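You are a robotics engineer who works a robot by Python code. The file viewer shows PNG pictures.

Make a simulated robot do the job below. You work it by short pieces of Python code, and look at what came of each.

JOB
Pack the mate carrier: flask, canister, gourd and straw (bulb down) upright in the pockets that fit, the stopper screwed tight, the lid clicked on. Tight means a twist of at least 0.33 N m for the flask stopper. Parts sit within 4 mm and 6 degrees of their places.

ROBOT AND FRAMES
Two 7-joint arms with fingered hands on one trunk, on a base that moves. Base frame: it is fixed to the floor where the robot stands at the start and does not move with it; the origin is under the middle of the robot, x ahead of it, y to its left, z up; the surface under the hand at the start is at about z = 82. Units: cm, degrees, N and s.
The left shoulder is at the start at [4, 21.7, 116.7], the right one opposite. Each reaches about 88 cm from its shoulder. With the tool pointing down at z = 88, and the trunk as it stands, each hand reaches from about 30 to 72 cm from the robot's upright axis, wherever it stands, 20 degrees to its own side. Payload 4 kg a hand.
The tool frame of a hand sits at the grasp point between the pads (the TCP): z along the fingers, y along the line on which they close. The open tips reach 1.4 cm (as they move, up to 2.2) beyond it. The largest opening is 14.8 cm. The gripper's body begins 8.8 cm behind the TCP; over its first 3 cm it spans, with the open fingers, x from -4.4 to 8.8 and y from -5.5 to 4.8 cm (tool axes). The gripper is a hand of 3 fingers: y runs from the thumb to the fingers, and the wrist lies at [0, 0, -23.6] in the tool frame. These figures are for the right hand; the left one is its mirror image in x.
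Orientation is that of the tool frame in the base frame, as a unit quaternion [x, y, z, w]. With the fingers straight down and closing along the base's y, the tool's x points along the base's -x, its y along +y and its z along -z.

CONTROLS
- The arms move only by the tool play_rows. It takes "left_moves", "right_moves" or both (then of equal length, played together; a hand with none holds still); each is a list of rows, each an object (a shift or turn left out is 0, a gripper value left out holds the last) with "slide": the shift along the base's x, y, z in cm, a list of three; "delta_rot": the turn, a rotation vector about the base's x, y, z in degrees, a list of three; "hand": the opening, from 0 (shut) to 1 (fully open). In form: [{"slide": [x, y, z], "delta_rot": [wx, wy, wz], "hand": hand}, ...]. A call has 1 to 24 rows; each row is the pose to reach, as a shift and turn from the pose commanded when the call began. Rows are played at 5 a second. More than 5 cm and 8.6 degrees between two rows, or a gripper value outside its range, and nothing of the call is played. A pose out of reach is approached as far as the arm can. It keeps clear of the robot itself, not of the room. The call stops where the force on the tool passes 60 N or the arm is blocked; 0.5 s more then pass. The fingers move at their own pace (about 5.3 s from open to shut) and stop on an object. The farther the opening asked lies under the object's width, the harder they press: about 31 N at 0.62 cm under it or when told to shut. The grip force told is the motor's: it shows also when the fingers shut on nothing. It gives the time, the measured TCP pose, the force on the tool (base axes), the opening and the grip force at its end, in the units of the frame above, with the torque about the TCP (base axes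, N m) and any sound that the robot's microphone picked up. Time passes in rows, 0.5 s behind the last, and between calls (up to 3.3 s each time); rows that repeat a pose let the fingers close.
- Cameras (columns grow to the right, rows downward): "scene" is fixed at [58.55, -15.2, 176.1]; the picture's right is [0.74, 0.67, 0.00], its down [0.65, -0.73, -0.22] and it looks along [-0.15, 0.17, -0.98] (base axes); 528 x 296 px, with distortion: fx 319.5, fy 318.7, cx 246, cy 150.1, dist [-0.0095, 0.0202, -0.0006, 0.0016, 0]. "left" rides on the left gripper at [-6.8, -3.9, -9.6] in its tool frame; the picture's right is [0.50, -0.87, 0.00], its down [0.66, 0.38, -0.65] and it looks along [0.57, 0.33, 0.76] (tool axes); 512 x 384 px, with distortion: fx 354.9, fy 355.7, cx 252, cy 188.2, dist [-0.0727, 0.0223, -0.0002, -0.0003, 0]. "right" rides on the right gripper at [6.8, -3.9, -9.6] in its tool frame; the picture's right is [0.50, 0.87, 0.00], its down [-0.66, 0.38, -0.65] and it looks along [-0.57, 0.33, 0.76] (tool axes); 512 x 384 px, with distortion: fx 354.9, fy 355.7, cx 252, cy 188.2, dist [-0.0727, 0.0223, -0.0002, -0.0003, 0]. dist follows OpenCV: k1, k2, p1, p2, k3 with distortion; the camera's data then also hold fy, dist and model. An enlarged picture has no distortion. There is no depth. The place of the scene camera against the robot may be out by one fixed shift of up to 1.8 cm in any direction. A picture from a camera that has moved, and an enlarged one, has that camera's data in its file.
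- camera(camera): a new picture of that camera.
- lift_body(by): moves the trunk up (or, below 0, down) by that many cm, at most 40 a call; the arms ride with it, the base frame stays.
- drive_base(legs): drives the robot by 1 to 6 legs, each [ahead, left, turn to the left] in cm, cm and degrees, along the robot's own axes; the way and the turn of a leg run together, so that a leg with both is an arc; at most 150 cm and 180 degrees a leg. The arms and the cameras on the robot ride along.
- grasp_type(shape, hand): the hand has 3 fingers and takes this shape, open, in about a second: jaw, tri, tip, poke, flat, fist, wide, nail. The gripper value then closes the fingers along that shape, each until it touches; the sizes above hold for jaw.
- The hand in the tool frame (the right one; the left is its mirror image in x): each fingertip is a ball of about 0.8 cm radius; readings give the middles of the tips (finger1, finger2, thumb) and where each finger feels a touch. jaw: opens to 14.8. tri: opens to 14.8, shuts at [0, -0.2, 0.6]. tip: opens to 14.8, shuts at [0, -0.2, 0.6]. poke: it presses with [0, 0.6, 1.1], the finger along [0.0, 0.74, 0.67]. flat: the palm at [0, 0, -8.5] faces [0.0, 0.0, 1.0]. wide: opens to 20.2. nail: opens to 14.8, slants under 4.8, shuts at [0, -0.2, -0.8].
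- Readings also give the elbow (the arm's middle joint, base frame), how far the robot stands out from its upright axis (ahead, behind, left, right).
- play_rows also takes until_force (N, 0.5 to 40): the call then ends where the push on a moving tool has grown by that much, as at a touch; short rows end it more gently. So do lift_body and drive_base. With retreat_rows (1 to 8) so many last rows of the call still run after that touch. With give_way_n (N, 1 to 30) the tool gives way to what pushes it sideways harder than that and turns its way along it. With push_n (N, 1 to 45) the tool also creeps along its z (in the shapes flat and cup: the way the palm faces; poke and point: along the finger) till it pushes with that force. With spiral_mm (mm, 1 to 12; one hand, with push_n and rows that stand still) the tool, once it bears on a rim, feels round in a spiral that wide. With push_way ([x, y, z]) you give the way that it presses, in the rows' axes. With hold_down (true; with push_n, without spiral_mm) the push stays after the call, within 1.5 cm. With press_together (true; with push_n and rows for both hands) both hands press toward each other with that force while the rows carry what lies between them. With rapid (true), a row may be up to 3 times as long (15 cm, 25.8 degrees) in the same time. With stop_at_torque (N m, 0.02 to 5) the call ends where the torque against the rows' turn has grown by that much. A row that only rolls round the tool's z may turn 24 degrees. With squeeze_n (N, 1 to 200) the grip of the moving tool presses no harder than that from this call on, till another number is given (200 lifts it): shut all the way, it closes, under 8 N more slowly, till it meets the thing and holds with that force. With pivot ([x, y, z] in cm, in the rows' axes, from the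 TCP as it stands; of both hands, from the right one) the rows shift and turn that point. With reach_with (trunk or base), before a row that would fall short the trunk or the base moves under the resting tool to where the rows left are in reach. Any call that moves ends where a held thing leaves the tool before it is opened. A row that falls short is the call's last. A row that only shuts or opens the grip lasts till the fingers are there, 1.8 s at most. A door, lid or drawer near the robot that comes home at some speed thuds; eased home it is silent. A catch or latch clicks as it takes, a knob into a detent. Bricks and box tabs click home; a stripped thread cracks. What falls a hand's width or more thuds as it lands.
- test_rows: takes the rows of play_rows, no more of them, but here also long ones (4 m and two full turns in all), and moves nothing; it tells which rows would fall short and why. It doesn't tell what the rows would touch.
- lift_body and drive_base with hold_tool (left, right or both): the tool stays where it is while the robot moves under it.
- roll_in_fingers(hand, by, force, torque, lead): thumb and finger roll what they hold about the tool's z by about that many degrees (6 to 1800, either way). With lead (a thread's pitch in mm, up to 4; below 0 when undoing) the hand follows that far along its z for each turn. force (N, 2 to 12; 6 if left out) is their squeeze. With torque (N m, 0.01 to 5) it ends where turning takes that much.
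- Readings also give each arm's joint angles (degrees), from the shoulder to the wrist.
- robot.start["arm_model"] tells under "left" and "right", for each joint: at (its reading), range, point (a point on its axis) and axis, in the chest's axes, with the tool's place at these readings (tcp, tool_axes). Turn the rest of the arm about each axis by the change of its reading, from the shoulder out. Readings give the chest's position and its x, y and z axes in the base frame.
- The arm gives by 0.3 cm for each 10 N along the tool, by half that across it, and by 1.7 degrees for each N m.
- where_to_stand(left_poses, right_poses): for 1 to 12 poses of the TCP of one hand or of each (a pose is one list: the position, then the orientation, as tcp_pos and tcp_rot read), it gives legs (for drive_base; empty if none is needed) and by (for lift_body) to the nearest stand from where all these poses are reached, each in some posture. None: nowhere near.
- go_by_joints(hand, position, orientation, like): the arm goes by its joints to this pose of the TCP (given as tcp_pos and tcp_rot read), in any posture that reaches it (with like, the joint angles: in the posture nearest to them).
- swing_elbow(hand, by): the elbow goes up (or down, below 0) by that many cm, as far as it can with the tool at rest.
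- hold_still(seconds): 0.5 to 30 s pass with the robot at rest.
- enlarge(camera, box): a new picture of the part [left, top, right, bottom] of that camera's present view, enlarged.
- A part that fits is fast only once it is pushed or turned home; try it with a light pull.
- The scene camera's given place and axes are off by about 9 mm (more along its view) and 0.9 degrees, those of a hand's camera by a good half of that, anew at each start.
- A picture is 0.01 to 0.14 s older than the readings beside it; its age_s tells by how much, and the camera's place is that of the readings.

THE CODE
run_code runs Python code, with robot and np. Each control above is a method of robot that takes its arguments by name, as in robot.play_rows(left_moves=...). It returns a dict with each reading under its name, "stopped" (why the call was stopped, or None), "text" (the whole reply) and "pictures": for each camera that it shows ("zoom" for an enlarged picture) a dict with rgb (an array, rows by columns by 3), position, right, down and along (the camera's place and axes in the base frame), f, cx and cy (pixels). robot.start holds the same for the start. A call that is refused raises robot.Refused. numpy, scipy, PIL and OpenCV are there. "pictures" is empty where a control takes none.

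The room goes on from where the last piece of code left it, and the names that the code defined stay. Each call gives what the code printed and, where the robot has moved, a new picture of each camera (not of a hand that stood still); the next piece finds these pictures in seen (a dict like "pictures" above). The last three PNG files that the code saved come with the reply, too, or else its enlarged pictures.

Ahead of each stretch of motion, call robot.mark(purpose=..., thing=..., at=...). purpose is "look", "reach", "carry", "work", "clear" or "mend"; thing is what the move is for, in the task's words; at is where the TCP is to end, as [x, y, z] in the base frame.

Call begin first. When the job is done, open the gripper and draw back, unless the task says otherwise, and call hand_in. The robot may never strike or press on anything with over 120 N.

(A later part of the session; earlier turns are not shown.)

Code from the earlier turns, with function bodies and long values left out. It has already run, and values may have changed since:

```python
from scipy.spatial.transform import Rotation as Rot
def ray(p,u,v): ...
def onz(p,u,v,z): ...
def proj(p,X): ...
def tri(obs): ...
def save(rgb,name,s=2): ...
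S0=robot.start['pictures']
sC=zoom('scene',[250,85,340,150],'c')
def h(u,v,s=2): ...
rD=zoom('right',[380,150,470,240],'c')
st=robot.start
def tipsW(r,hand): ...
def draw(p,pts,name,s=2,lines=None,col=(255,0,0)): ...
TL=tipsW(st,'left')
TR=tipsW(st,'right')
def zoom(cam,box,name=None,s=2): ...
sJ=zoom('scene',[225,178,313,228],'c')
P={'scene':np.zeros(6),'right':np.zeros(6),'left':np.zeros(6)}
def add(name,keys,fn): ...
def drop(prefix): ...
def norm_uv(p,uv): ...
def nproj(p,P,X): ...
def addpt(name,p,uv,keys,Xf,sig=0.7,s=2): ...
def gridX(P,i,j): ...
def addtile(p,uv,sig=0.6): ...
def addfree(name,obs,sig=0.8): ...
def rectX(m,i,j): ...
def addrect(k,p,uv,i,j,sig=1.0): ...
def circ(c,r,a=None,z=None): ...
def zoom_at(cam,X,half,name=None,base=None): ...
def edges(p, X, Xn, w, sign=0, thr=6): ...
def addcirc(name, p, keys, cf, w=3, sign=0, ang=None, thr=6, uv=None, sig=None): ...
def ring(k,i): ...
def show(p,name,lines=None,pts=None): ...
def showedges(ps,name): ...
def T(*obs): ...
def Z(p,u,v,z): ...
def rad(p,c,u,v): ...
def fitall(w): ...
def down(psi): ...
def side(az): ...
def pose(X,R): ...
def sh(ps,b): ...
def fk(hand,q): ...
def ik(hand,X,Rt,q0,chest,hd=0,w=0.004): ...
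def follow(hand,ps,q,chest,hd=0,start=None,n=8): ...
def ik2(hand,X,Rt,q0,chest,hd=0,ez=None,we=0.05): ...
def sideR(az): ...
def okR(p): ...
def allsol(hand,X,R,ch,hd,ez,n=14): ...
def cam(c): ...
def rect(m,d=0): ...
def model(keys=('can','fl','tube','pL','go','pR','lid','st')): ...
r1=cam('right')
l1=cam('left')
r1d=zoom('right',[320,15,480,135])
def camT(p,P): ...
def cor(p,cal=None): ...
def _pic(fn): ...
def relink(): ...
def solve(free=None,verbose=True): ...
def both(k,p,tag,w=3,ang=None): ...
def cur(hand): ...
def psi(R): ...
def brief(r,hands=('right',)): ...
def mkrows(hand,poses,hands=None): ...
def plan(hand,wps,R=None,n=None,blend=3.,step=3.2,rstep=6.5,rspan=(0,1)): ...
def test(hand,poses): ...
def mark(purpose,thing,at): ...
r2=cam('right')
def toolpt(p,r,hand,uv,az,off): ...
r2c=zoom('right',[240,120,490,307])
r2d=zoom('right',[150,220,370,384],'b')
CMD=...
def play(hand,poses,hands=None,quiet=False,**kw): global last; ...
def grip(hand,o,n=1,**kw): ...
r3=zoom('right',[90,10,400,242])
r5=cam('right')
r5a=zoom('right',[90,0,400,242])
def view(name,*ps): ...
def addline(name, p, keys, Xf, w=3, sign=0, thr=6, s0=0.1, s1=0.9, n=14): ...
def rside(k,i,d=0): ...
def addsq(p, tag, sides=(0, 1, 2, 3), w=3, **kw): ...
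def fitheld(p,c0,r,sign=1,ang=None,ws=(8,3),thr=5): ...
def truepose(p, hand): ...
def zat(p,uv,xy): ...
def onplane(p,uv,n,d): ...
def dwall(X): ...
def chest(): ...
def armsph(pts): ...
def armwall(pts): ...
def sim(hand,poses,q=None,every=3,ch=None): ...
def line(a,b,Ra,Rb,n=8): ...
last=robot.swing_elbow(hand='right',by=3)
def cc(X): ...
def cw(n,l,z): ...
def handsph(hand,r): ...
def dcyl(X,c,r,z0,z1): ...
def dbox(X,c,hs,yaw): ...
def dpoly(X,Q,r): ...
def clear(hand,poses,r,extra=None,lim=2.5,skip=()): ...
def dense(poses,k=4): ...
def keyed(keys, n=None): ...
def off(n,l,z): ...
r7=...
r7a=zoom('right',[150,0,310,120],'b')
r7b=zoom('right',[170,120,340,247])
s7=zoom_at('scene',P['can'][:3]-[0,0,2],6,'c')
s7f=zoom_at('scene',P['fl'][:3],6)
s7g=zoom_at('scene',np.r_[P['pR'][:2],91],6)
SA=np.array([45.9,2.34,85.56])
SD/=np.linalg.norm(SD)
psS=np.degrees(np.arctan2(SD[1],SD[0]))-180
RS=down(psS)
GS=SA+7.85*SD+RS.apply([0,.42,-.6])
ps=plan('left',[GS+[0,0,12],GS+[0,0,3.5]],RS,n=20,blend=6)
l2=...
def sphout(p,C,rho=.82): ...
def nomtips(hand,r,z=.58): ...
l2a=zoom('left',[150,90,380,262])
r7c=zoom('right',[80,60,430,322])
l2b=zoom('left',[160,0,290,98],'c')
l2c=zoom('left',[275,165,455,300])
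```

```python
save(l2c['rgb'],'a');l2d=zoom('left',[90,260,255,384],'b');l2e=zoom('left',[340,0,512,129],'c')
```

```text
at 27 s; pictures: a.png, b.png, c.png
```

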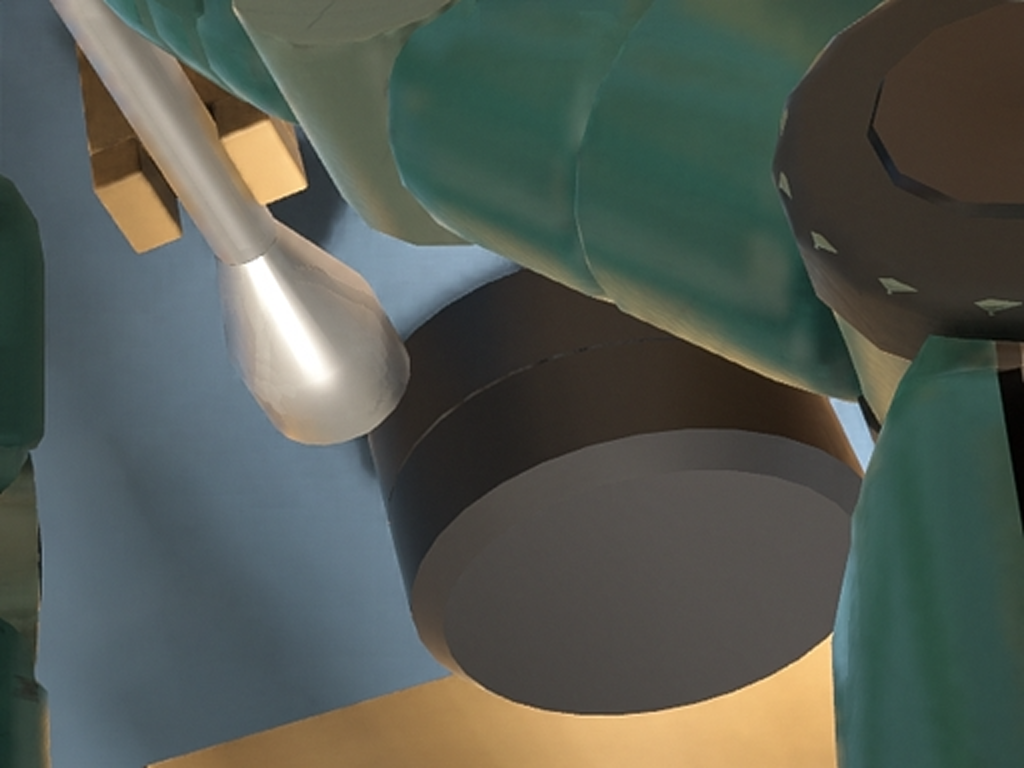

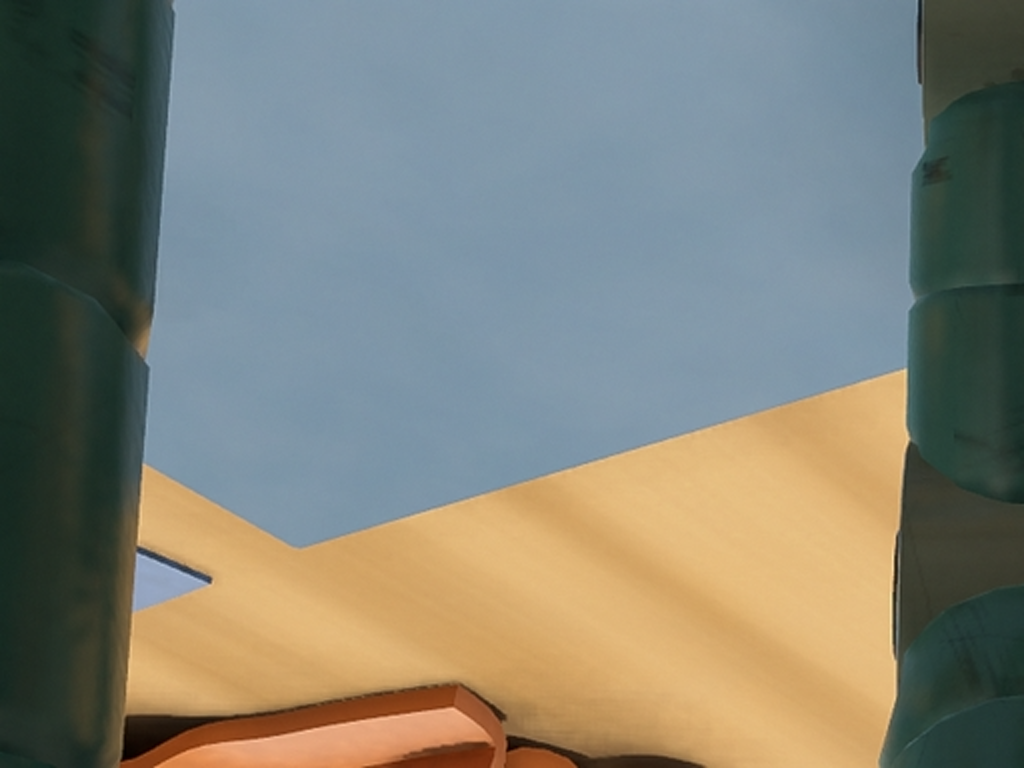

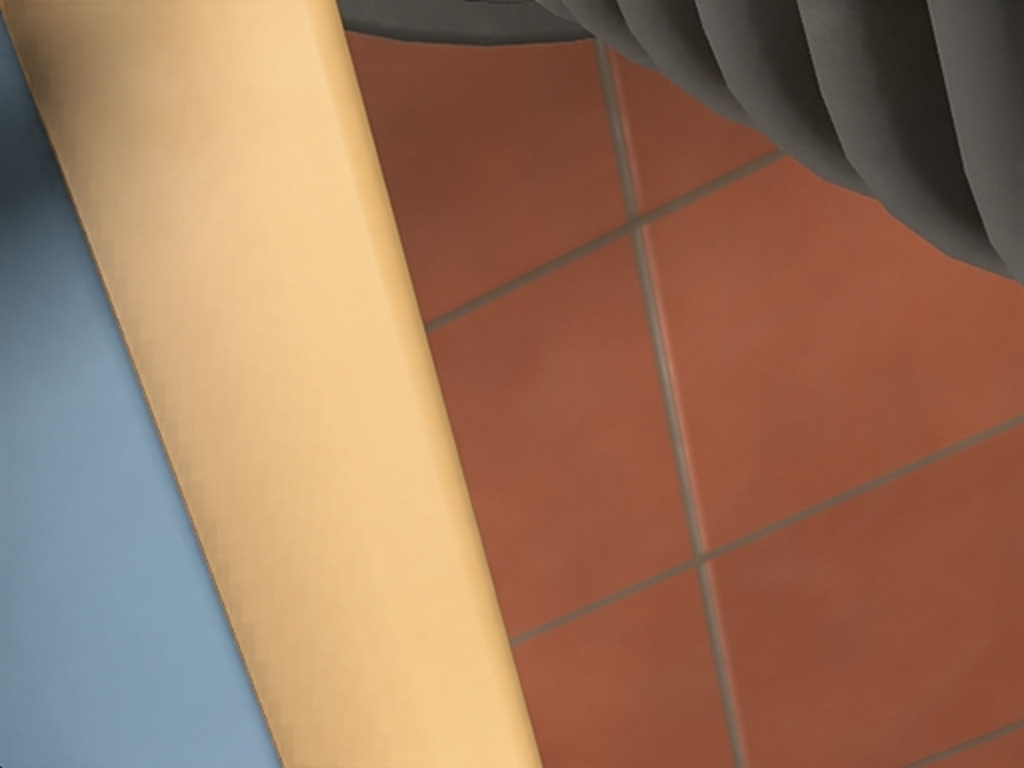

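```python
view('vl2',l2,l2a,l2b,l2c,l2d,l2e)
addtile(l2e,(635,223));addtile(l2e,(700,561));addrect('mat',l2d,(299,549),1,1);addpt('cloth_l',l2d,(213,581),['cloth'],lambda P:P['cloth'],1.5)
addfree('rest3',[(r1d,783,590),(r2c,578,499),(sC,542,278)],1.0)
def more(k,p,uv,sig=1.0): addpt(k+'_m'+p.get('view',''),p,uv,[k],lambda P:P[k],sig)
more('rest1',r1d,(450,304));more('rest1',r2c,(450,258));more('rest2',r1d,(387,369));more('rest2',r2c,(390,283));more('rest4',r1d,(718,643));more('rest4',r2c,(524,517))
more('rest1',l2b,(598,397),2);more('rest2',l2b,(387,525),2);more('rest4',l2c,(138,212),1.5);more('rest3',l2c,(264,168),2)
addcirc('c_st3',l2c,['st'],ring('st',0),uv=np.array([h(*u) for u in [(443,610),(480,550),(580,492),(720,470),(820,490),(600,715),(500,696),(740,692)]]))
MOUNT={}
for hd in ('right','left'):
    p=S0[hd];R=Rot.from_quat(st[hd+'_tcp_rot']).inv()
    MOUNT[hd]=dict(position=R.apply(np.array(p['position'])-st[hd+'_tcp_pos']),**{k:R.apply(p[k]) for k in ('right','down','along')});print(MOUNT[hd])
    p=(r7 if hd=='right' else l2);R=cur(hd)[1].inv();print(R.apply(np.array(p['position'])-cur(hd)[0]),R.apply(p['along']))
def intool(p):
    q={k:v for k,v in p.items() if k not in ('view','_R')};q.update(MOUNT[p['cam']]);return q
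solve(verbose=False)
for k in ('right','left','vl0','vl1','vl2','vr7','rest1','rest2','rest3','rest4','st','tube','mat'): print(k,P[k])
def nomtool(hand,r,z=.58):
    T=np.array([[r*.866,r*.5,z],[-r*.866,r*.5,z],[0,-r,z]]);T[:,0]*=(1 if hand=='right' else -1);return T
q=intool(l2a);show(q,'a',[sphout(q,c) for c in nomtool('left',1.95)])
q=intool(r7c);show(q,'b',[sphout(q,c) for c in nomtool('right',4.3)])
q=intool(S0['left']);show(q,'c',[sphout(q,c) for c in nomtool('left',8.2)])
```

```text
{'position': array([ 6.68, -3.88, -9.67]), 'right': array([ 0.5 ,  0.87, -0.  ]), 'down': array([-0.66,  0.38, -0.66]), 'along': array([-0.57,  0.33,  0.76])}
[ 6.75 -3.73 -9.83] [-0.57  0.33  0.75]
{'position': array([-6.99, -3.99, -9.61]), 'right': array([ 0.5 , -0.87,  0.  ]), 'down': array([ 0.66,  0.38, -0.65]), 'along': array([0.57, 0.33, 0.76])}
[-6.61 -3.74 -9.62] [0.57 0.33 0.76]
right [ 0.14  0.12 -0.85  0.21 -0.39  0.44]
left [-0.14 -0.06 -0.12 -0.13 -0.43  0.12]
vl0 [-0.03  0.09 -0.    0.01 -0.05 -0.05]
vl1 [-0.02  0.02  0.   -0.08 -0.04  0.  ]
vl2 [ 0.04 -0.18 -0.    0.03 -0.02  0.08]
vr7 [-0.01 -0.01  0.04  0.01 -0.06 -0.03]
rest1 [46.69  7.05 85.76]
rest2 [47.93  6.75 85.74]
rest3 [48.71 15.27 85.82]
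rest4 [49.94 14.96 85.78]
st [49.32 23.27 86.22  2.31]
tube [ 56.07 -17.6   92.73   0.98   1.3 ]
mat [ 55.09  -3.26  83.11 -13.81  14.97  29.49]
at 27 s; pictures: a.png, b.png, c.png
```

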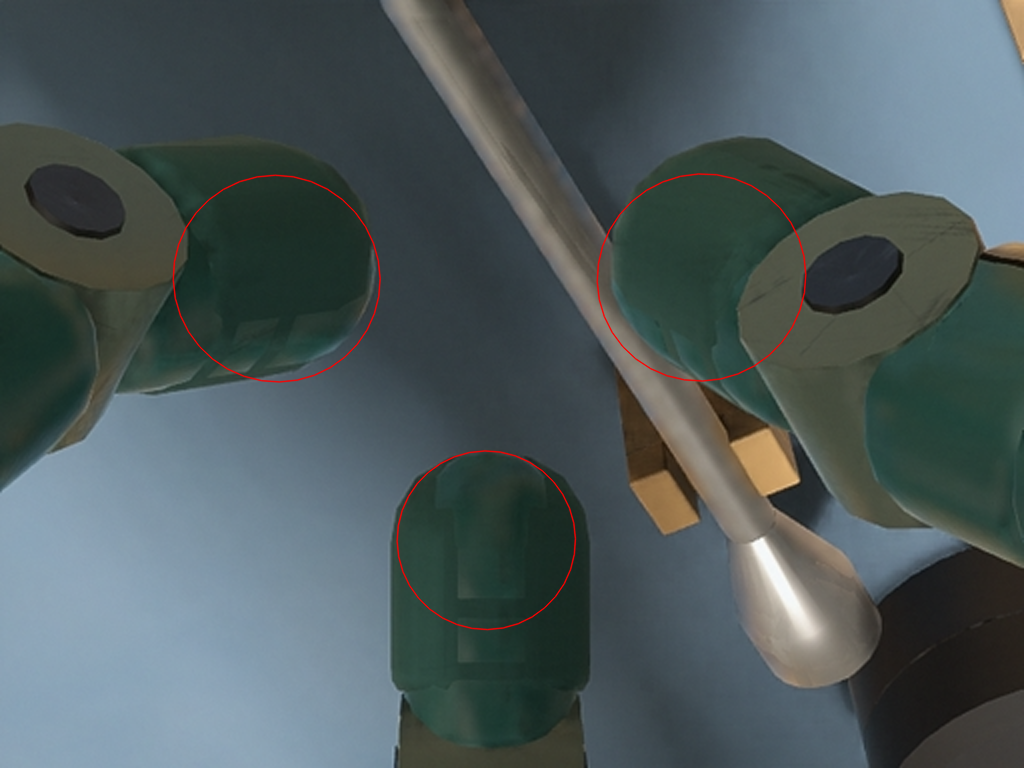

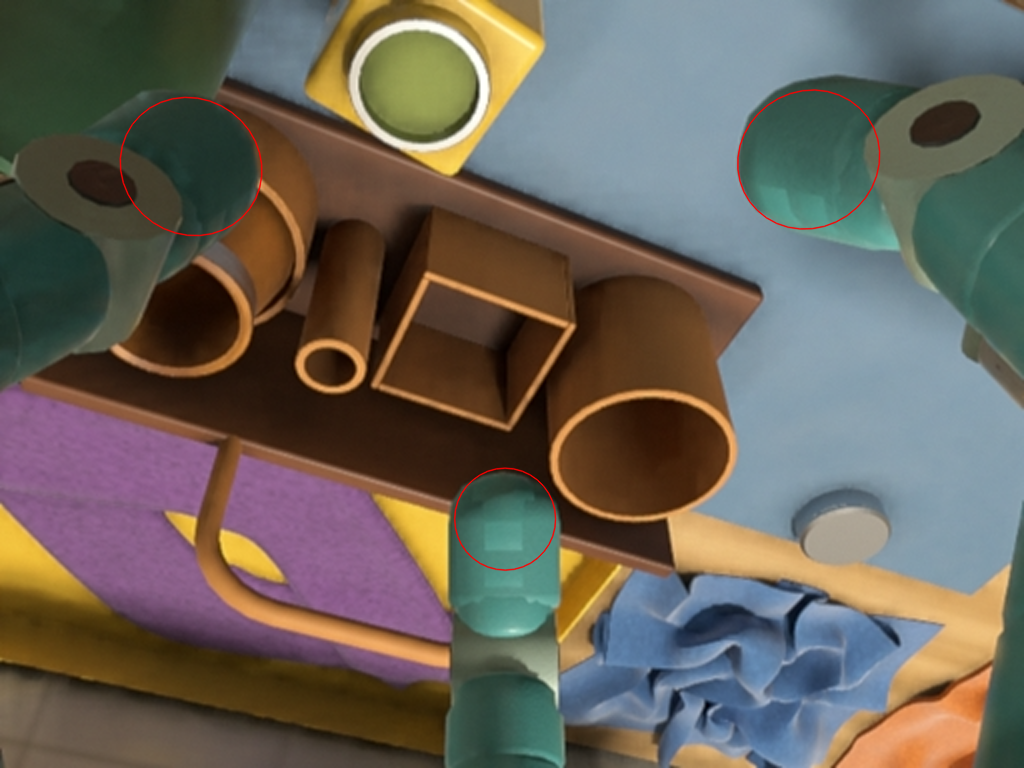

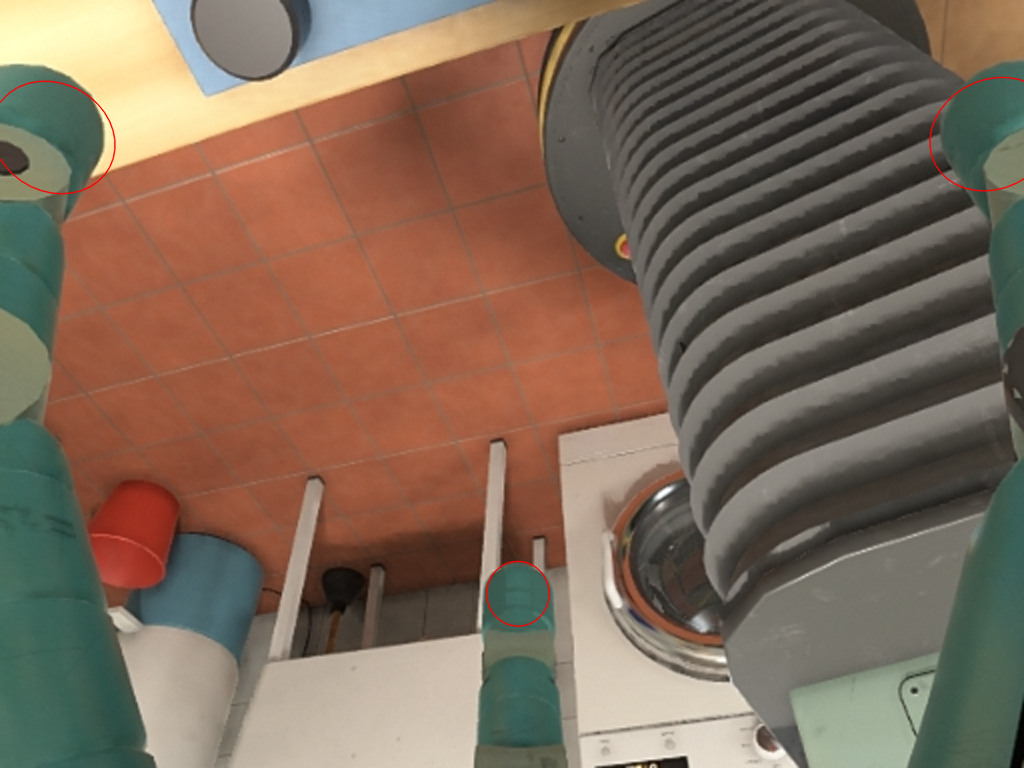

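```python
for hd,sg in (('right',1),('left',-1)):
    e=np.array([sg*np.cos(np.radians(30)),-.5,0]);t=np.radians(40.85)
    al=-e*np.sin(t)+np.array([0,0,np.cos(t)]);rt=np.array([.5,sg*np.cos(np.radians(30)),0])
    MOUNT[hd]=dict(position=np.array([sg*6.78,-3.91,-9.6]),right=rt,down=np.cross(al,rt),along=al);print(MOUNT[hd])
def tcp_from(p,fitted=False):
    m=MOUNT[p['cam']];Rm=np.stack([m['right'],m['down'],m['along']],1);om=m['position']
    if fitted: o,R=camT(p,P);om,Rm=camT(intool(p),P)
    else: camT(p,P);o,R=np.array(p['position']),p['_R']
    Rt=R@Rm.T;return o-Rt@om,Rot.from_matrix(Rt)
VIEWS={'vr0':(S0['right'],st['right_tcp_pos']),'vl0':(S0['left'],st['left_tcp_pos']),'vr1':(r1,[47.62,-7.17,108.6]),'vl1':(l1,[56.47,25.34,112.19]),'vr2':(r2,[45.62,-5.61,96.82]),'vr3':(r3,[45.86,-5.45,91.01]),'vr5':(r5,[54.45,-23.6,97.36]),'vr7':(r7,[38.92,-13.99,111.03]),'vl2':(l2,[48.18,9.88,89.76])}
for k,(p,t) in VIEWS.items():
    X,R=tcp_from(p);Xf,Rf=tcp_from(p,True);print(k,'pic-read',X-t,'fit-read',Xf-t,'fit-pic',Xf-X,'tilt',R.apply([0,0,1])[:2]*57.3,round(psi(R),2))
```

```text
{'position': array([ 6.78, -3.91, -9.6 ]), 'right': array([0.5 , 0.87, 0.  ]), 'down': array([-0.66,  0.38, -0.65]), 'along': array([-0.57,  0.33,  0.76])}
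{'position': array([-6.78, -3.91, -9.6 ]), 'right': array([ 0.5 , -0.87,  0.  ]), 'down': array([ 0.66,  0.38, -0.65]), 'along': array([0.57, 0.33, 0.76])}
vr0 pic-read [0.12 0.04 0.08] fit-read [0.16 0.04 0.14] fit-pic [0.04 0.   0.06] tilt [-0.08  0.08] 0.01
vl0 pic-read [ 0.22 -0.08  0.01] fit-read [ 0.18 -0.01  0.07] fit-pic [-0.04  0.07  0.06] tilt [-0.08  0.01] -0.01
vr1 pic-read [-0.01  0.03  0.26] fit-read [0.09 0.07 0.17] fit-pic [ 0.1   0.04 -0.09] tilt [-0.15  0.15] -8.19
vl1 pic-read [ 0.2  -0.02  0.13] fit-read [0.19 0.02 0.15] fit-pic [-0.01  0.04  0.03] tilt [-0.01  0.1 ] -8.21
vr2 pic-read [ 0.21  0.18 -0.02] fit-read [0.2  0.19 0.  ] fit-pic [-0.01  0.01  0.02] tilt [-0.15  0.16] 16.21
vr3 pic-read [0.15 0.2  0.21] fit-read [0.15 0.09 0.24] fit-pic [ 0.   -0.11  0.03] tilt [-0.15 -0.05] 11.87
vr5 pic-read [0.25 0.15 0.13] fit-read [0.11 0.19 0.14] fit-pic [-0.14  0.04  0.01] tilt [ 0.21 -0.25] 11.86
vr7 pic-read [0.1  0.12 0.24] fit-read [0.13 0.1  0.2 ] fit-pic [ 0.02 -0.02 -0.04] tilt [0.5  0.03] -19.97
vl2 pic-read [0.19 0.11 0.01] fit-read [ 0.07  0.04 -0.11] fit-pic [-0.12 -0.08 -0.12] tilt [-0.1   0.18] -103.46
at 27 s; pictures: none, as the robot has not moved
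```

```python
BIAS=np.array([.16,.08,.12])
def cur(hand): return np.array(last[hand+'_tcp_pos'],float)+BIAS,Rot.from_quat(last[hand+'_tcp_rot'])
for k in CMD: CMD[k]=CMD[k]+BIAS
TL=TL+BIAS;TR=TR+BIAS
# held gourd rim is on the tool axis
q5=intool(r5a);P['hg']=np.array([0,-.05,-.2]);add('prior_hg',['hg'],lambda P:(P['hg'][:2]-[0,-.05])/.05)
for w in (9,3):
    addcirc('c_hg',q5,['hg'],lambda P:(P['hg'],2.59),w,1,np.arange(0,360,6),5);solve(['hg','right'],False)
# far finger's centre line
def addplane(name,p,uv,n,sig):
    nn=np.r_[norm_uv(p,h(*uv))[0],1]
    def fn(P):
        o,R=camT(p,P);return np.array([(o+R@nn*14)@n/sig])
    add(name,[p['cam']],fn)
addplane('mid_r',intool(r7c),(504,570),np.array([.5,.866,0]),.05);addplane('mid_r2',intool(r2d),(477,170),np.array([.5,.866,0]),.05)
addplane('mid_l',intool(l2a),(490.5,600),np.array([.5,-.866,0]),.04)
# mirrored features of the open hands (shared points, at about the tips' depth)
for nm,ur,ul,c in [('fa',(45,71),(1005,62),[0,-8.2,.6]),('fb',(968,62),(20,65),[7.1,4.1,.6]),('fc',(506,545),(518,563),[-7.1,4.1,.6])]:
    P[nm]=np.array(c,float)
    add('prior_'+nm,[nm],lambda P,nm=nm,c=c:(P[nm]-c)/.8)
    for hd,uv,m in (('right',ur,np.array([1,1,1])),('left',ul,np.array([-1,1,1]))):
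        p_=intool(S0[hd]);n_=norm_uv(p_,h(*uv))
        add(nm+hd,[hd,nm],lambda P,p_=p_,n_=n_,m=m,nm=nm:((nproj(p_,P,P[nm]*m)-n_)/[.02,.004]).ravel())
SDv=solve(verbose=False)
for k in ('right','left','hg','vl0','vl1','vl2','vr7','rest1','rest2','rest3','rest4','st','tube','mat','can','lid'): print(k,P[k],SDv[k])
for k,(p,t) in VIEWS.items():
    X,R=tcp_from(p);Xf,Rf=tcp_from(p,True);print(k,'fit-read',Xf-t-BIAS,'fit-pic',Xf-X)
q=intool(l2a);show(q,'a',[sphout(q,c) for c in nomtool('left',1.95)])
q=intool(r7c);show(q,'b',[sphout(q,c) for c in nomtool('right',4.3)])
```

```text
right [ 0.13  0.25 -0.84  0.17 -0.38  0.42] [0.04 0.12 0.13 0.09 0.11 0.11]
left [-0.21 -0.07 -0.14 -0.09 -0.43  0.09] [0.04 0.12 0.13 0.12 0.12 0.13]
hg [-0.04 -0.12 -0.41] [0.04 0.03 0.17]
vl0 [-0.04  0.09 -0.02 -0.01 -0.05 -0.05] [0.06 0.06 0.06 0.12 0.12 0.14]
vl1 [-0.01  0.03 -0.01 -0.11 -0.02  0.01] [0.07 0.07 0.07 0.14 0.14 0.18]
vl2 [ 0.07 -0.06  0.01 -0.01 -0.01  0.08] [0.05 0.05 0.06 0.12 0.13 0.14]
vr7 [ 0.01 -0.02  0.05  0.05 -0.05 -0.03] [0.04 0.05 0.04 0.1  0.09 0.09]
rest1 [46.77  7.08 85.84] [0.05 0.06 0.18]
rest2 [48.01  6.78 85.83] [0.05 0.06 0.18]
rest3 [48.78 15.3  85.9 ] [0.06 0.1  0.2 ]
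rest4 [50.01 14.98 85.86] [0.06 0.09 0.18]
st [49.39 23.29 86.3   2.3 ] [0.06 0.06 0.17 0.01]
tube [ 56.16 -17.55  92.82   0.98   1.3 ] [0.05 0.05 0.17 0.   0.  ]
mat [ 55.18  -3.23  83.2  -13.77  14.96  29.47] [0.05 0.06 0.18 0.11 0.04 0.05]
can [ 44.26 -15.49  93.55   1.78   2.04] [0.04 0.04 0.17 0.   0.  ]
lid [71.11 10.93 84.9   2.3 ] [0.06 0.07 0.17 0.01]
vr0 fit-read [-0.   -0.04  0.  ] fit-pic [0.04 0.   0.05]
vl0 fit-read [ 0.03 -0.09 -0.04] fit-pic [-0.02  0.07  0.07]
vr1 fit-read [-0.09 -0.    0.03] fit-pic [ 0.08  0.05 -0.11]
vl1 fit-read [ 0.02 -0.06  0.05] fit-pic [-0.02  0.04  0.04]
vr2 fit-read [ 0.05  0.07 -0.13] fit-pic [-0.   -0.03  0.01]
vr3 fit-read [-0.01 -0.02  0.11] fit-pic [ 0.01 -0.14  0.02]
vr5 fit-read [-0.05  0.09  0.01] fit-pic [-0.14  0.02 -0.  ]
vr7 fit-read [-0.05  0.05  0.06] fit-pic [ 0.01  0.   -0.06]
vl2 fit-read [-0.04  0.05 -0.16] fit-pic [-0.07  0.02 -0.05]
at 27 s; pictures: a.png, b.png
```

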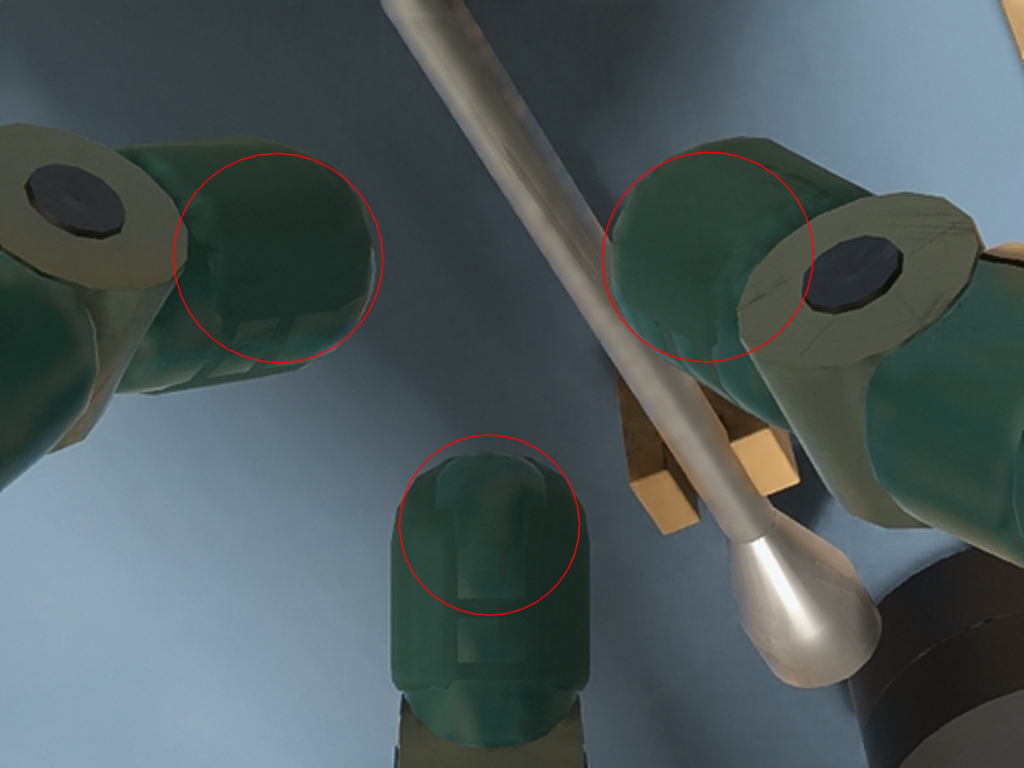

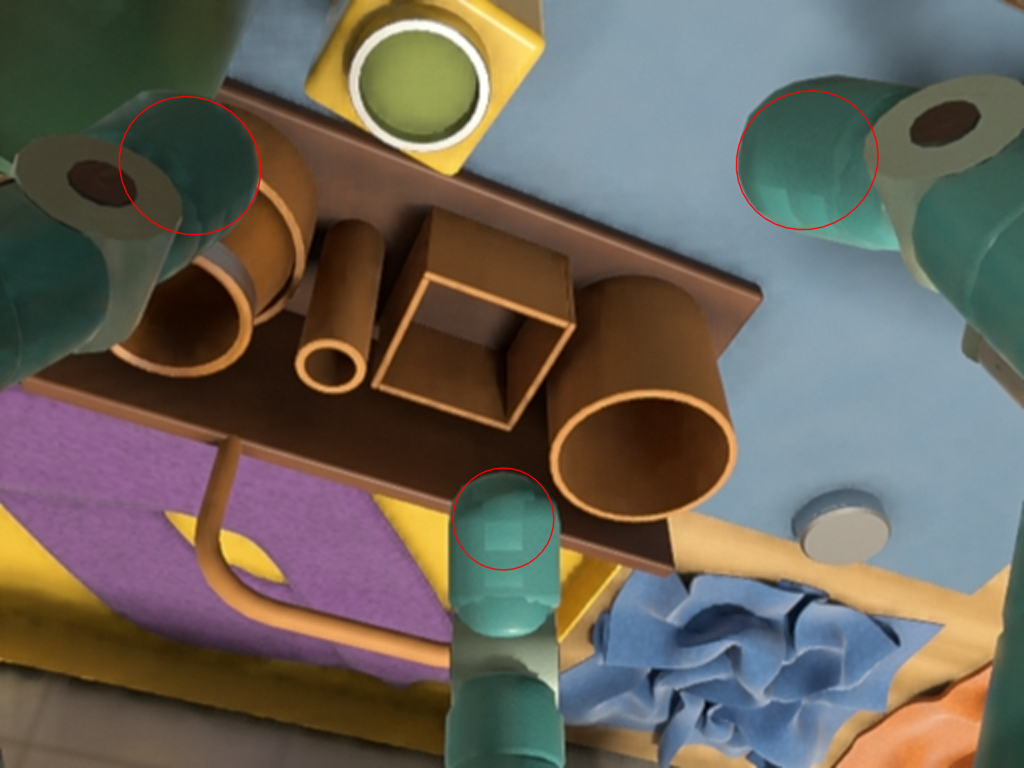

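```python
ca=np.radians(P['sq'][3]);cn=np.array([np.cos(ca),np.sin(ca),0]);cl=np.array([-cn[1],cn[0],0]);C0=np.r_[P['sq'][:2],0.27]
HQ=np.array([cw(4.87,l,z) for l,z in [(3.95,92.7),(3.9,97),(3.6,98.7),(2.9,99.7),(1.7,100.2),(-5.9,100.2),(-7.1,99.7),(-7.8,98.7),(-8.1,97),(-8.15,92.7)]])
SA=T((rD,288,166),(r1d,206,151),(r2c,330,94))[0];SN=T((r1d,786,640),(r2c,565,531),(sC,578,279),(l2c,247,245));print(SA,SN)
m1=(P['rest1']+P['rest2'])/2;m2=(P['rest3']+P['rest4'])/2;print(m1,m2)
SD=m2-m1;SD[2]=0;SD/=np.linalg.norm(SD);zS=85.8
psS=np.degrees(np.arctan2(SD[1],SD[0]))-180;RS=down(psS)
GS=np.r_[m1[:2],zS]+3.05*SD+RS.apply([0,.40,-.58]);print(GS,psS,(GS-SA)@SD)
def corr(hand,p): return tcp_from(p,True)[0]-cur(hand)[0]
e=corr('left',l2);print(e)
mark('reach','straw',GS-BIAS)
play('left',plan('left',[GS-e+[0,0,2],GS-e],RS,n=5,blend=1))
l3=cam('left');l3a=zoom('left',[150,30,410,260]);show(l3a,'a',[np.array([SA,SA+17.3*SD])],[P['rest%d'%i] for i in (1,2,3,4)])
print(tcp_from(l3)[0]-GS)
```

```text
[46.17  2.32 85.8 ] (array([49.59, 16.1 , 85.82]), [np.float64(0.03915062513665494), np.float64(0.05849200002325435), np.float64(0.06059432918334091), np.float64(0.037822551602788315)])
[47.39  6.93 85.83] [49.4  15.14 85.88]
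[48.5   9.8  86.38] -103.75649004724971 7.823381303409935
[-0.04  0.05 -0.16]
t 29.1 stopped: None
left pos [48.21, 9.58, 86.45] psi -104.0 z [0.002, 0.001, -1.0] F [0.0, 0.2, -0.5] T [-0.02, -0.05, 0.03] open 2.41 grip 0.0
   tips [[-1.66, 1.03, 0.58], [1.66, 1.05, 0.51], [0.04, -1.91, 0.6]] q [92.2, 4.7, -105.2, 108.2, -119.3, 89.4, -108.5] elbow [55.18, 35.78, 117.41]
   left joints allow a turn about the tool's z of : [70.0, -310.0]
   chest [11.89, 19.92, 116.77]
   meas-target [-0.17 -0.09  0.03] meas-cmd [-0.   -0.17  0.14]
[-0.2  -0.25  0.07]
at 29 s; pictures: scene, left, a.png
```

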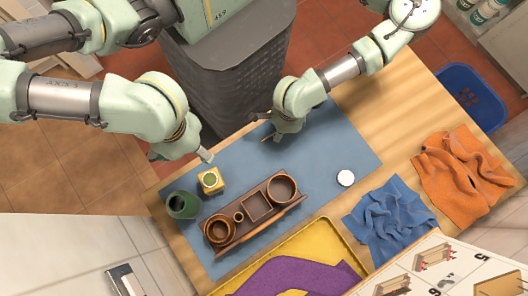

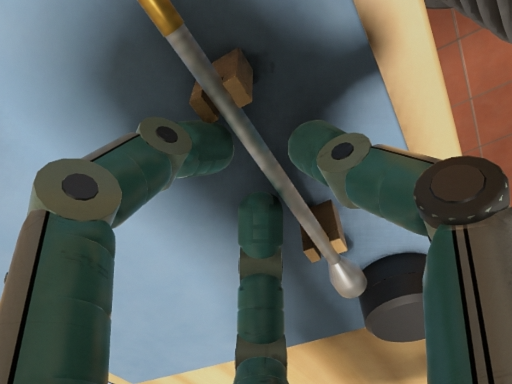

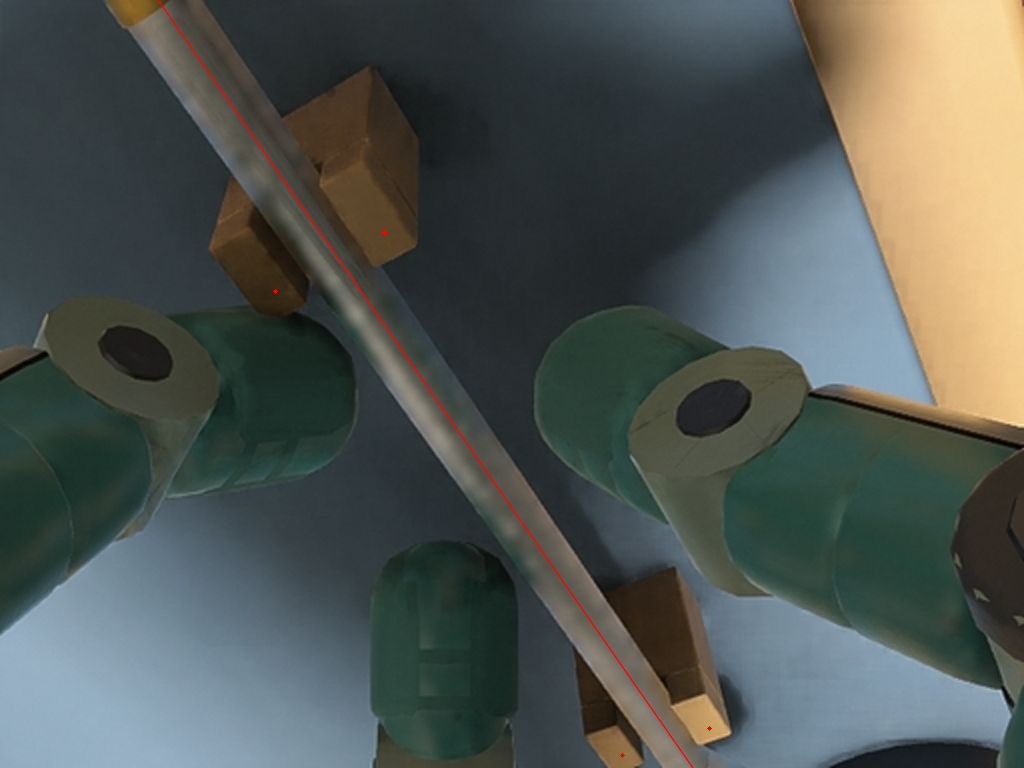

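```python
view('vl3',l3,l3a)
more('rest1',l3a,(370,213),2);more('rest2',l3a,(260,271),2);more('rest3',l3a,(700,719),1.5);more('rest4',l3a,(615,748),2)
solve(['vl3'],False);X,R=tcp_from(l3,True);print(P['vl3'],X-GS,R.inv().apply(np.r_[m1[:2],zS]-X),R.inv().apply(np.r_[m2[:2],zS]-X))
mid=R.inv().apply(np.r_[m1[:2],zS]+3*SD-X)
d=R.apply([0.05,mid[1]+.34,mid[2]-.56]);print(d)
p0,Rc=cur('left')
mark('reach','straw',p0+d-BIAS)
play('left',[(p0+d,Rc),(p0+d,Rc)],[None,0],squeeze_n=10)
l4=cam('left');l4a=zoom('left',[120,0,420,320],'a')
```

```text
[ 0.1   0.13  0.09 -0.07  0.09 -0.02] [-0.17 -0.04  0.1 ] [-2.97 -0.24  0.67] [ 5.48 -0.26  0.68]
[ 0.11  0.03 -0.12]
t 30.8 stopped: None
left pos [48.29, 9.76, 86.53] psi -104.0 z [0.002, 0.001, -1.0] F [0.2, -1.6, 0.2] T [-0.04, 0.04, 0.03] open 0.49 grip 10.3
   tips [[-0.54, 0.4, 0.52], [0.55, 0.4, 0.47], [0.07, -1.2, 0.6]] q [92.3, 4.8, -105.2, 108.1, -119.3, 89.4, -108.7] elbow [54.87, 36.05, 117.42]
   left_touch : [None, None, [0.02, -0.73, 0.87]]
   left joints allow a turn about the tool's z of : [70.0, -310.0]
   chest [11.89, 19.91, 116.77]
   meas-target [-0.03  0.15  0.2 ] meas-cmd [-0.03 -0.01  0.33]
at 31 s; pictures: scene, left, a.png
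```

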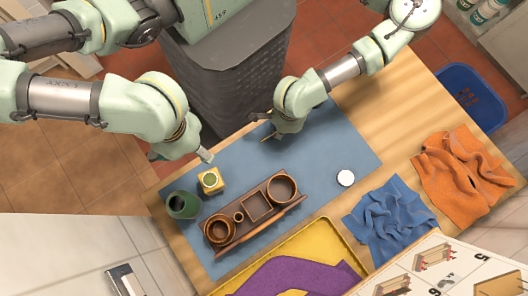

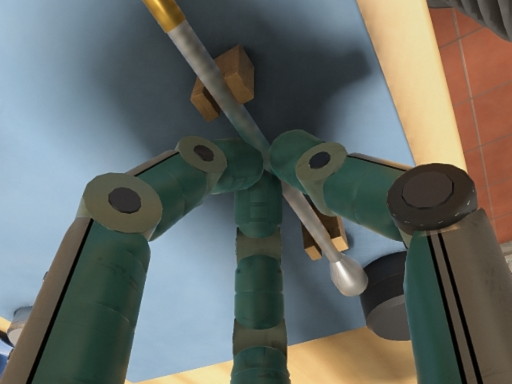

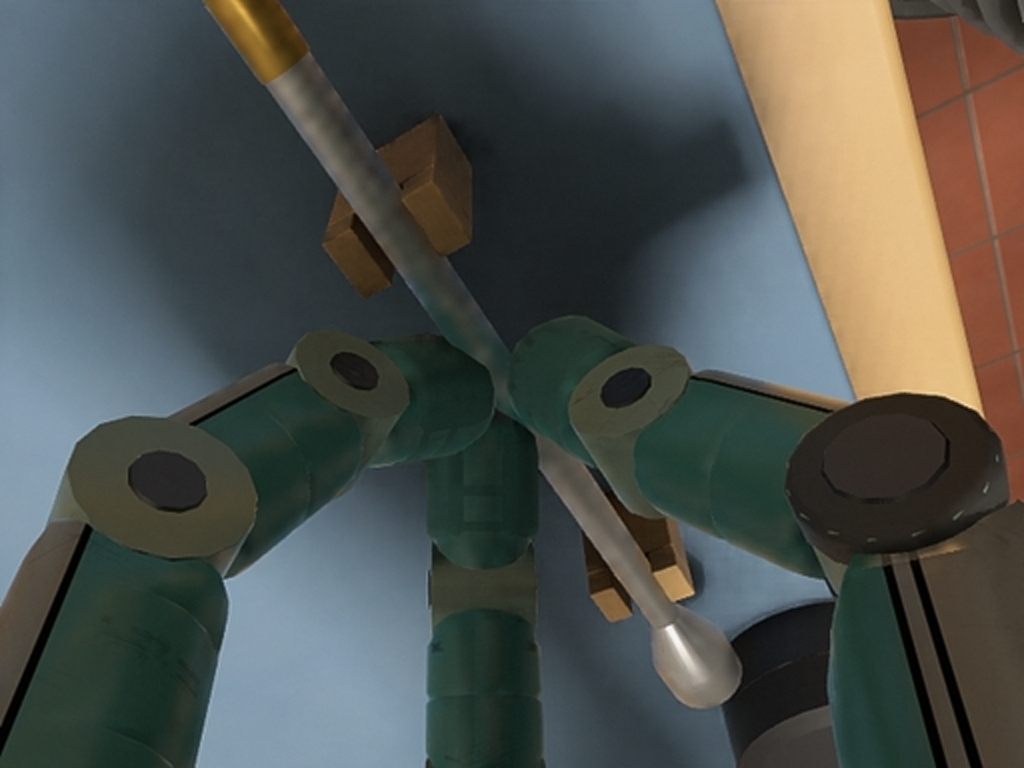

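```python
p0,Rc=cur('left');d=Rc.apply([0,-.18,.42])
mark('mend','straw',p0+d-BIAS)
play('left',[(p0,Rc),(p0+d*.6,Rc),(p0+d,Rc),(p0+d,Rc),(p0+d,Rc)],[1.8,1.8,1.8,1.8,0],squeeze_n=10)
l4=cam('left');l4a=zoom('left',[120,0,420,320],'a');print(tcp_from(l4)[0]-GS)
```

```text
t 34.0 stopped: None
left pos [48.18, 9.85, 85.97] psi -103.9 z [-0.003, -0.005, -1.0] F [-0.1, -1.4, 1.4] T [0.01, 0.03, 0.01] open 0.46 grip 0.0
   tips [[-0.49, 0.16, 0.43], [0.57, 0.24, 0.48], [0.1, -0.9, 0.46]] q [91.6, 5.0, -105.4, 108.3, -119.6, 88.8, -108.4] elbow [54.92, 36.0, 117.55]
   left_mean force : [1.19, -0.37, 0.03]
   right_mean force : [-0.01, 0.03, 0.19]
   left joints allow a turn about the tool's z of : [70.0, -310.0]
   chest [11.87, 19.93, 116.77]
   meas-target [ 0.06  0.05 -0.14] meas-cmd [0.03 0.03 0.19]
[-0.18  0.01 -0.44]
at 34 s; pictures: scene, left, a.png
```

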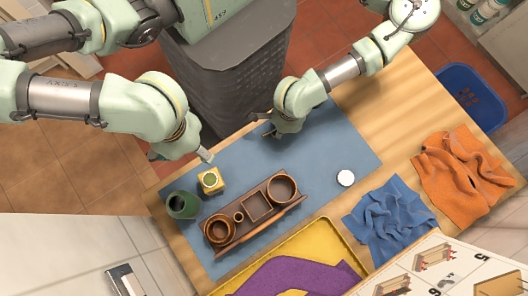

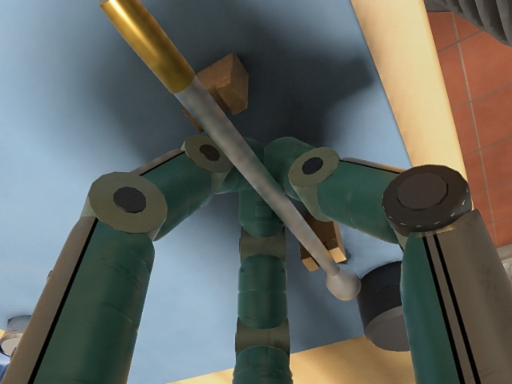

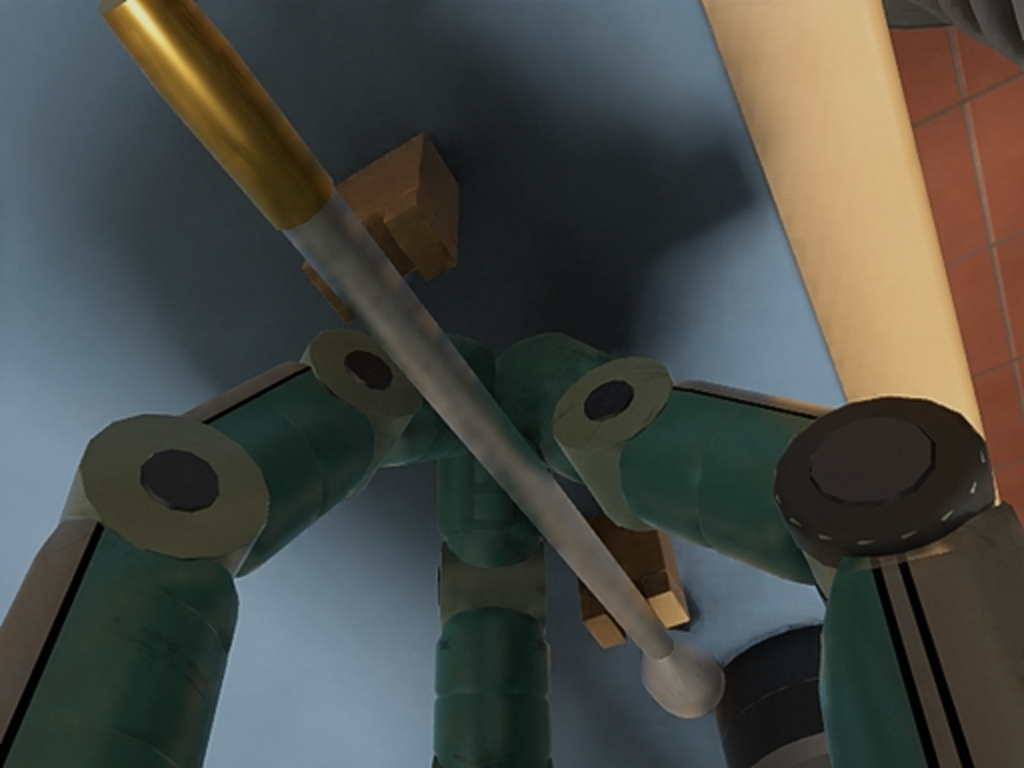

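```python
l5=cam('left');l5a=zoom('left',[80,0,420,320],'a');l5b=zoom('left',[280,200,400,310],'c')
s8=zoom_at('scene',SA+4*SD,6,'b')
```

```text
at 34 s; pictures: a.png, c.png, b.png
```

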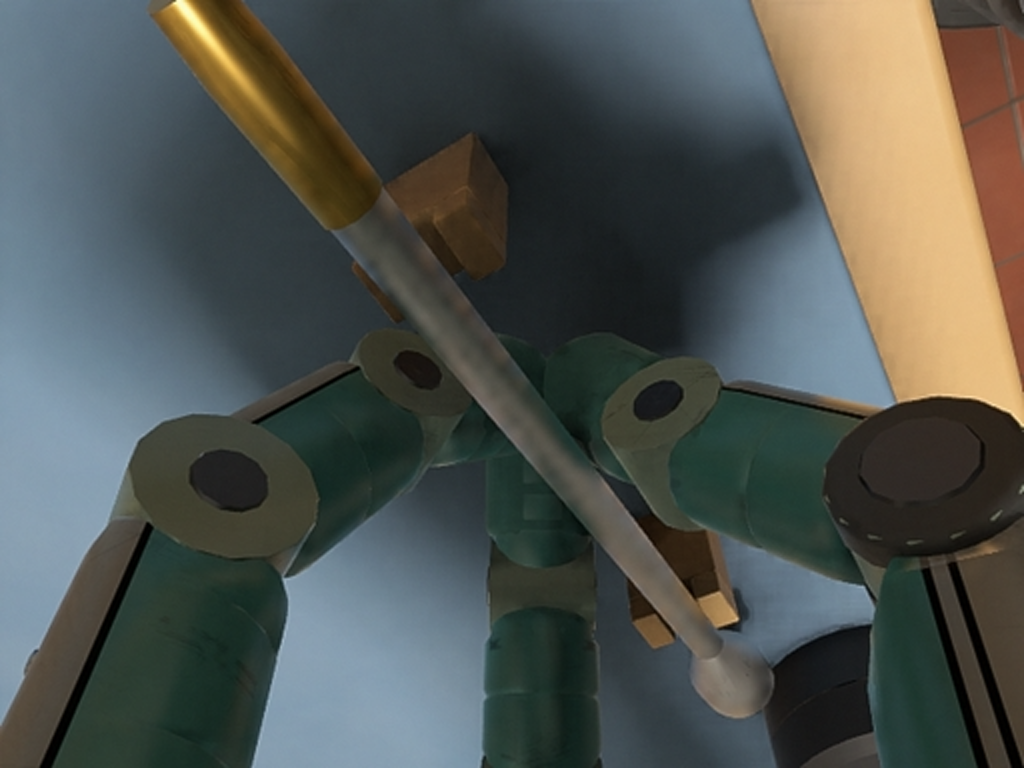

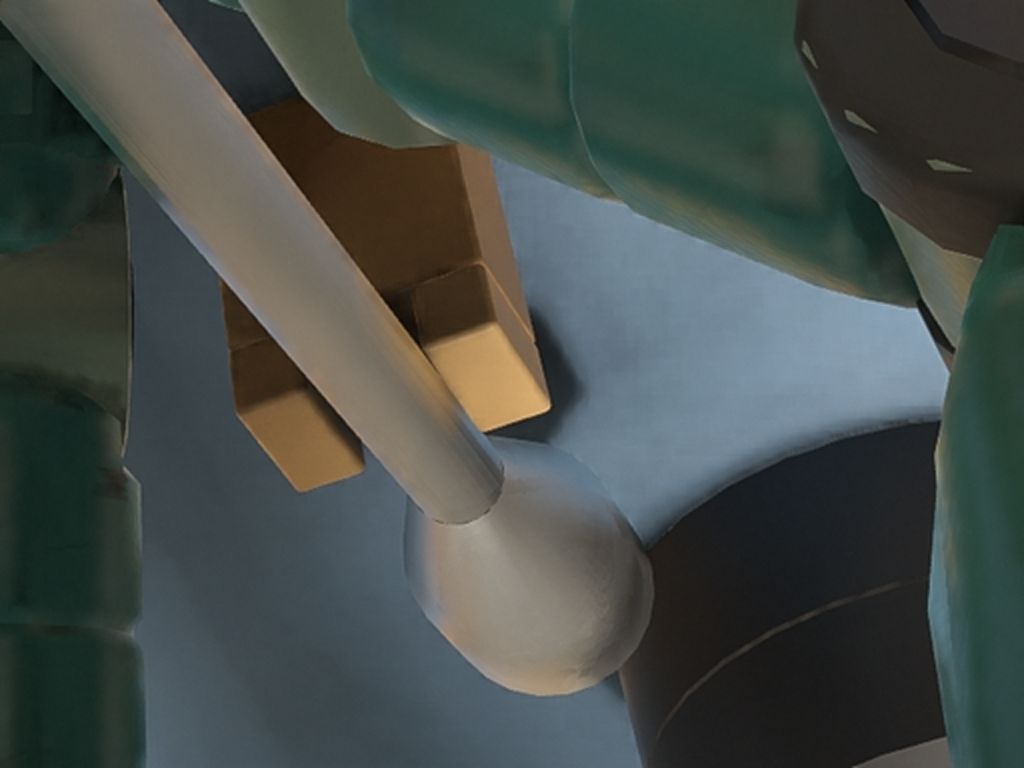

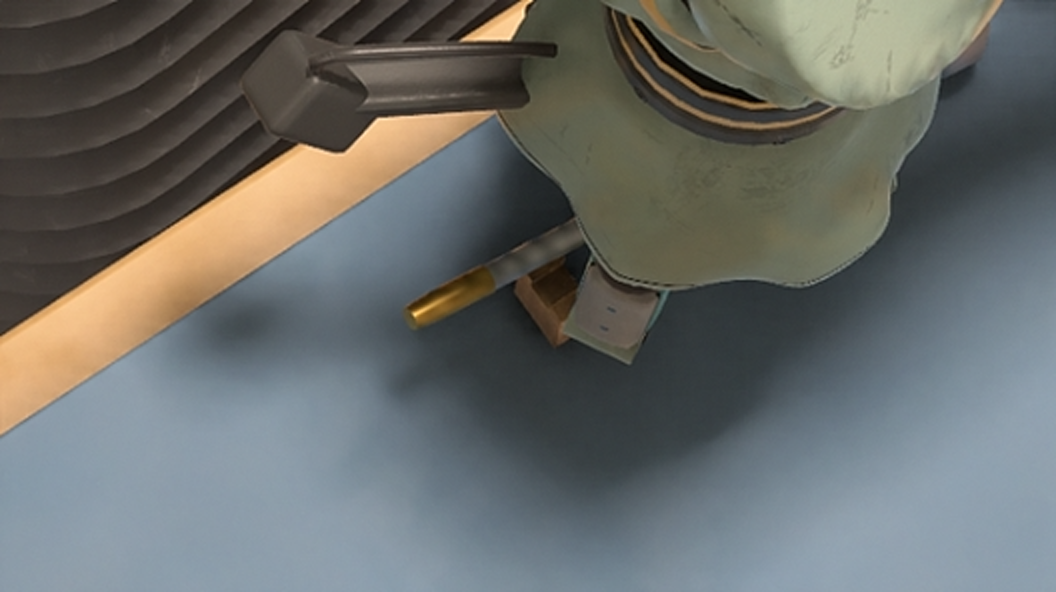

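```python
view('vl5',l5,l5a,l5b)
more('rest1',l5a,(470,235),2.5);more('rest3',l5b,(487,375),2);more('rest4',l5b,(302,440),2)
solve(['vl5'],False);X,R=tcp_from(l5,True);print(P['vl5'],X-GS)
SY=RS.apply([0,1,0])
def sc(X): X=X-np.r_[m1[:2],zS];return np.array([X@SD,X@SY,X[2]])
ge=T((l5a,358,203),(s8,490,277));print(sc(ge[0]),ge[1],R.inv().apply(ge[0]-X))
print('before',sc(T((rD,372,245),(r1d,313,236),(r2c,376,178))[0]))
# the stem's plane as seen from the left camera, cut with the plane seen from above
def plane(p,a,b):
    o,d1=ray(cor(p),*h(*a));_,d2=ray(cor(p),*h(*b));n=np.cross(d1,d2);return n/np.linalg.norm(n),o
n1,o1=plane(l5a,(358,205),(707,645));n2,o2=plane(s8,(413,317),(580,232))
for s_ in (-2.4,0,3,8.45):
    Xs=np.linalg.solve(np.array([n1,n2,SD]),[n1@o1,n2@o2,SD@m1+s_]);print(sc(Xs),R.inv().apply(Xs-X))
print('scene rest check',sc(Z(s8,549,288,zS-.33)))
```

```text
[ 0.08  0.02  0.03  0.02  0.13 -0.03] [-0.23  0.12 -0.45]
[-1.74 -0.59  2.23] [np.float64(0.0017048541716571462), np.float64(0.0017048541716671627)] [-4.86 -0.73 -2.06]
before [-2.46 -0.1  -0.15]
[-2.4  -0.62  2.38] [-5.52 -0.75 -2.2 ]
[-0.   -0.47  1.82] [-3.12 -0.61 -1.66]
[ 3.   -0.28  1.12] [-0.11 -0.43 -0.99]
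[ 8.45  0.07 -0.14] [ 5.35 -0.1   0.23]
scene rest check [-0.19 -0.05 -0.33]
at 34 s; pictures: none, as the robot has not moved
```

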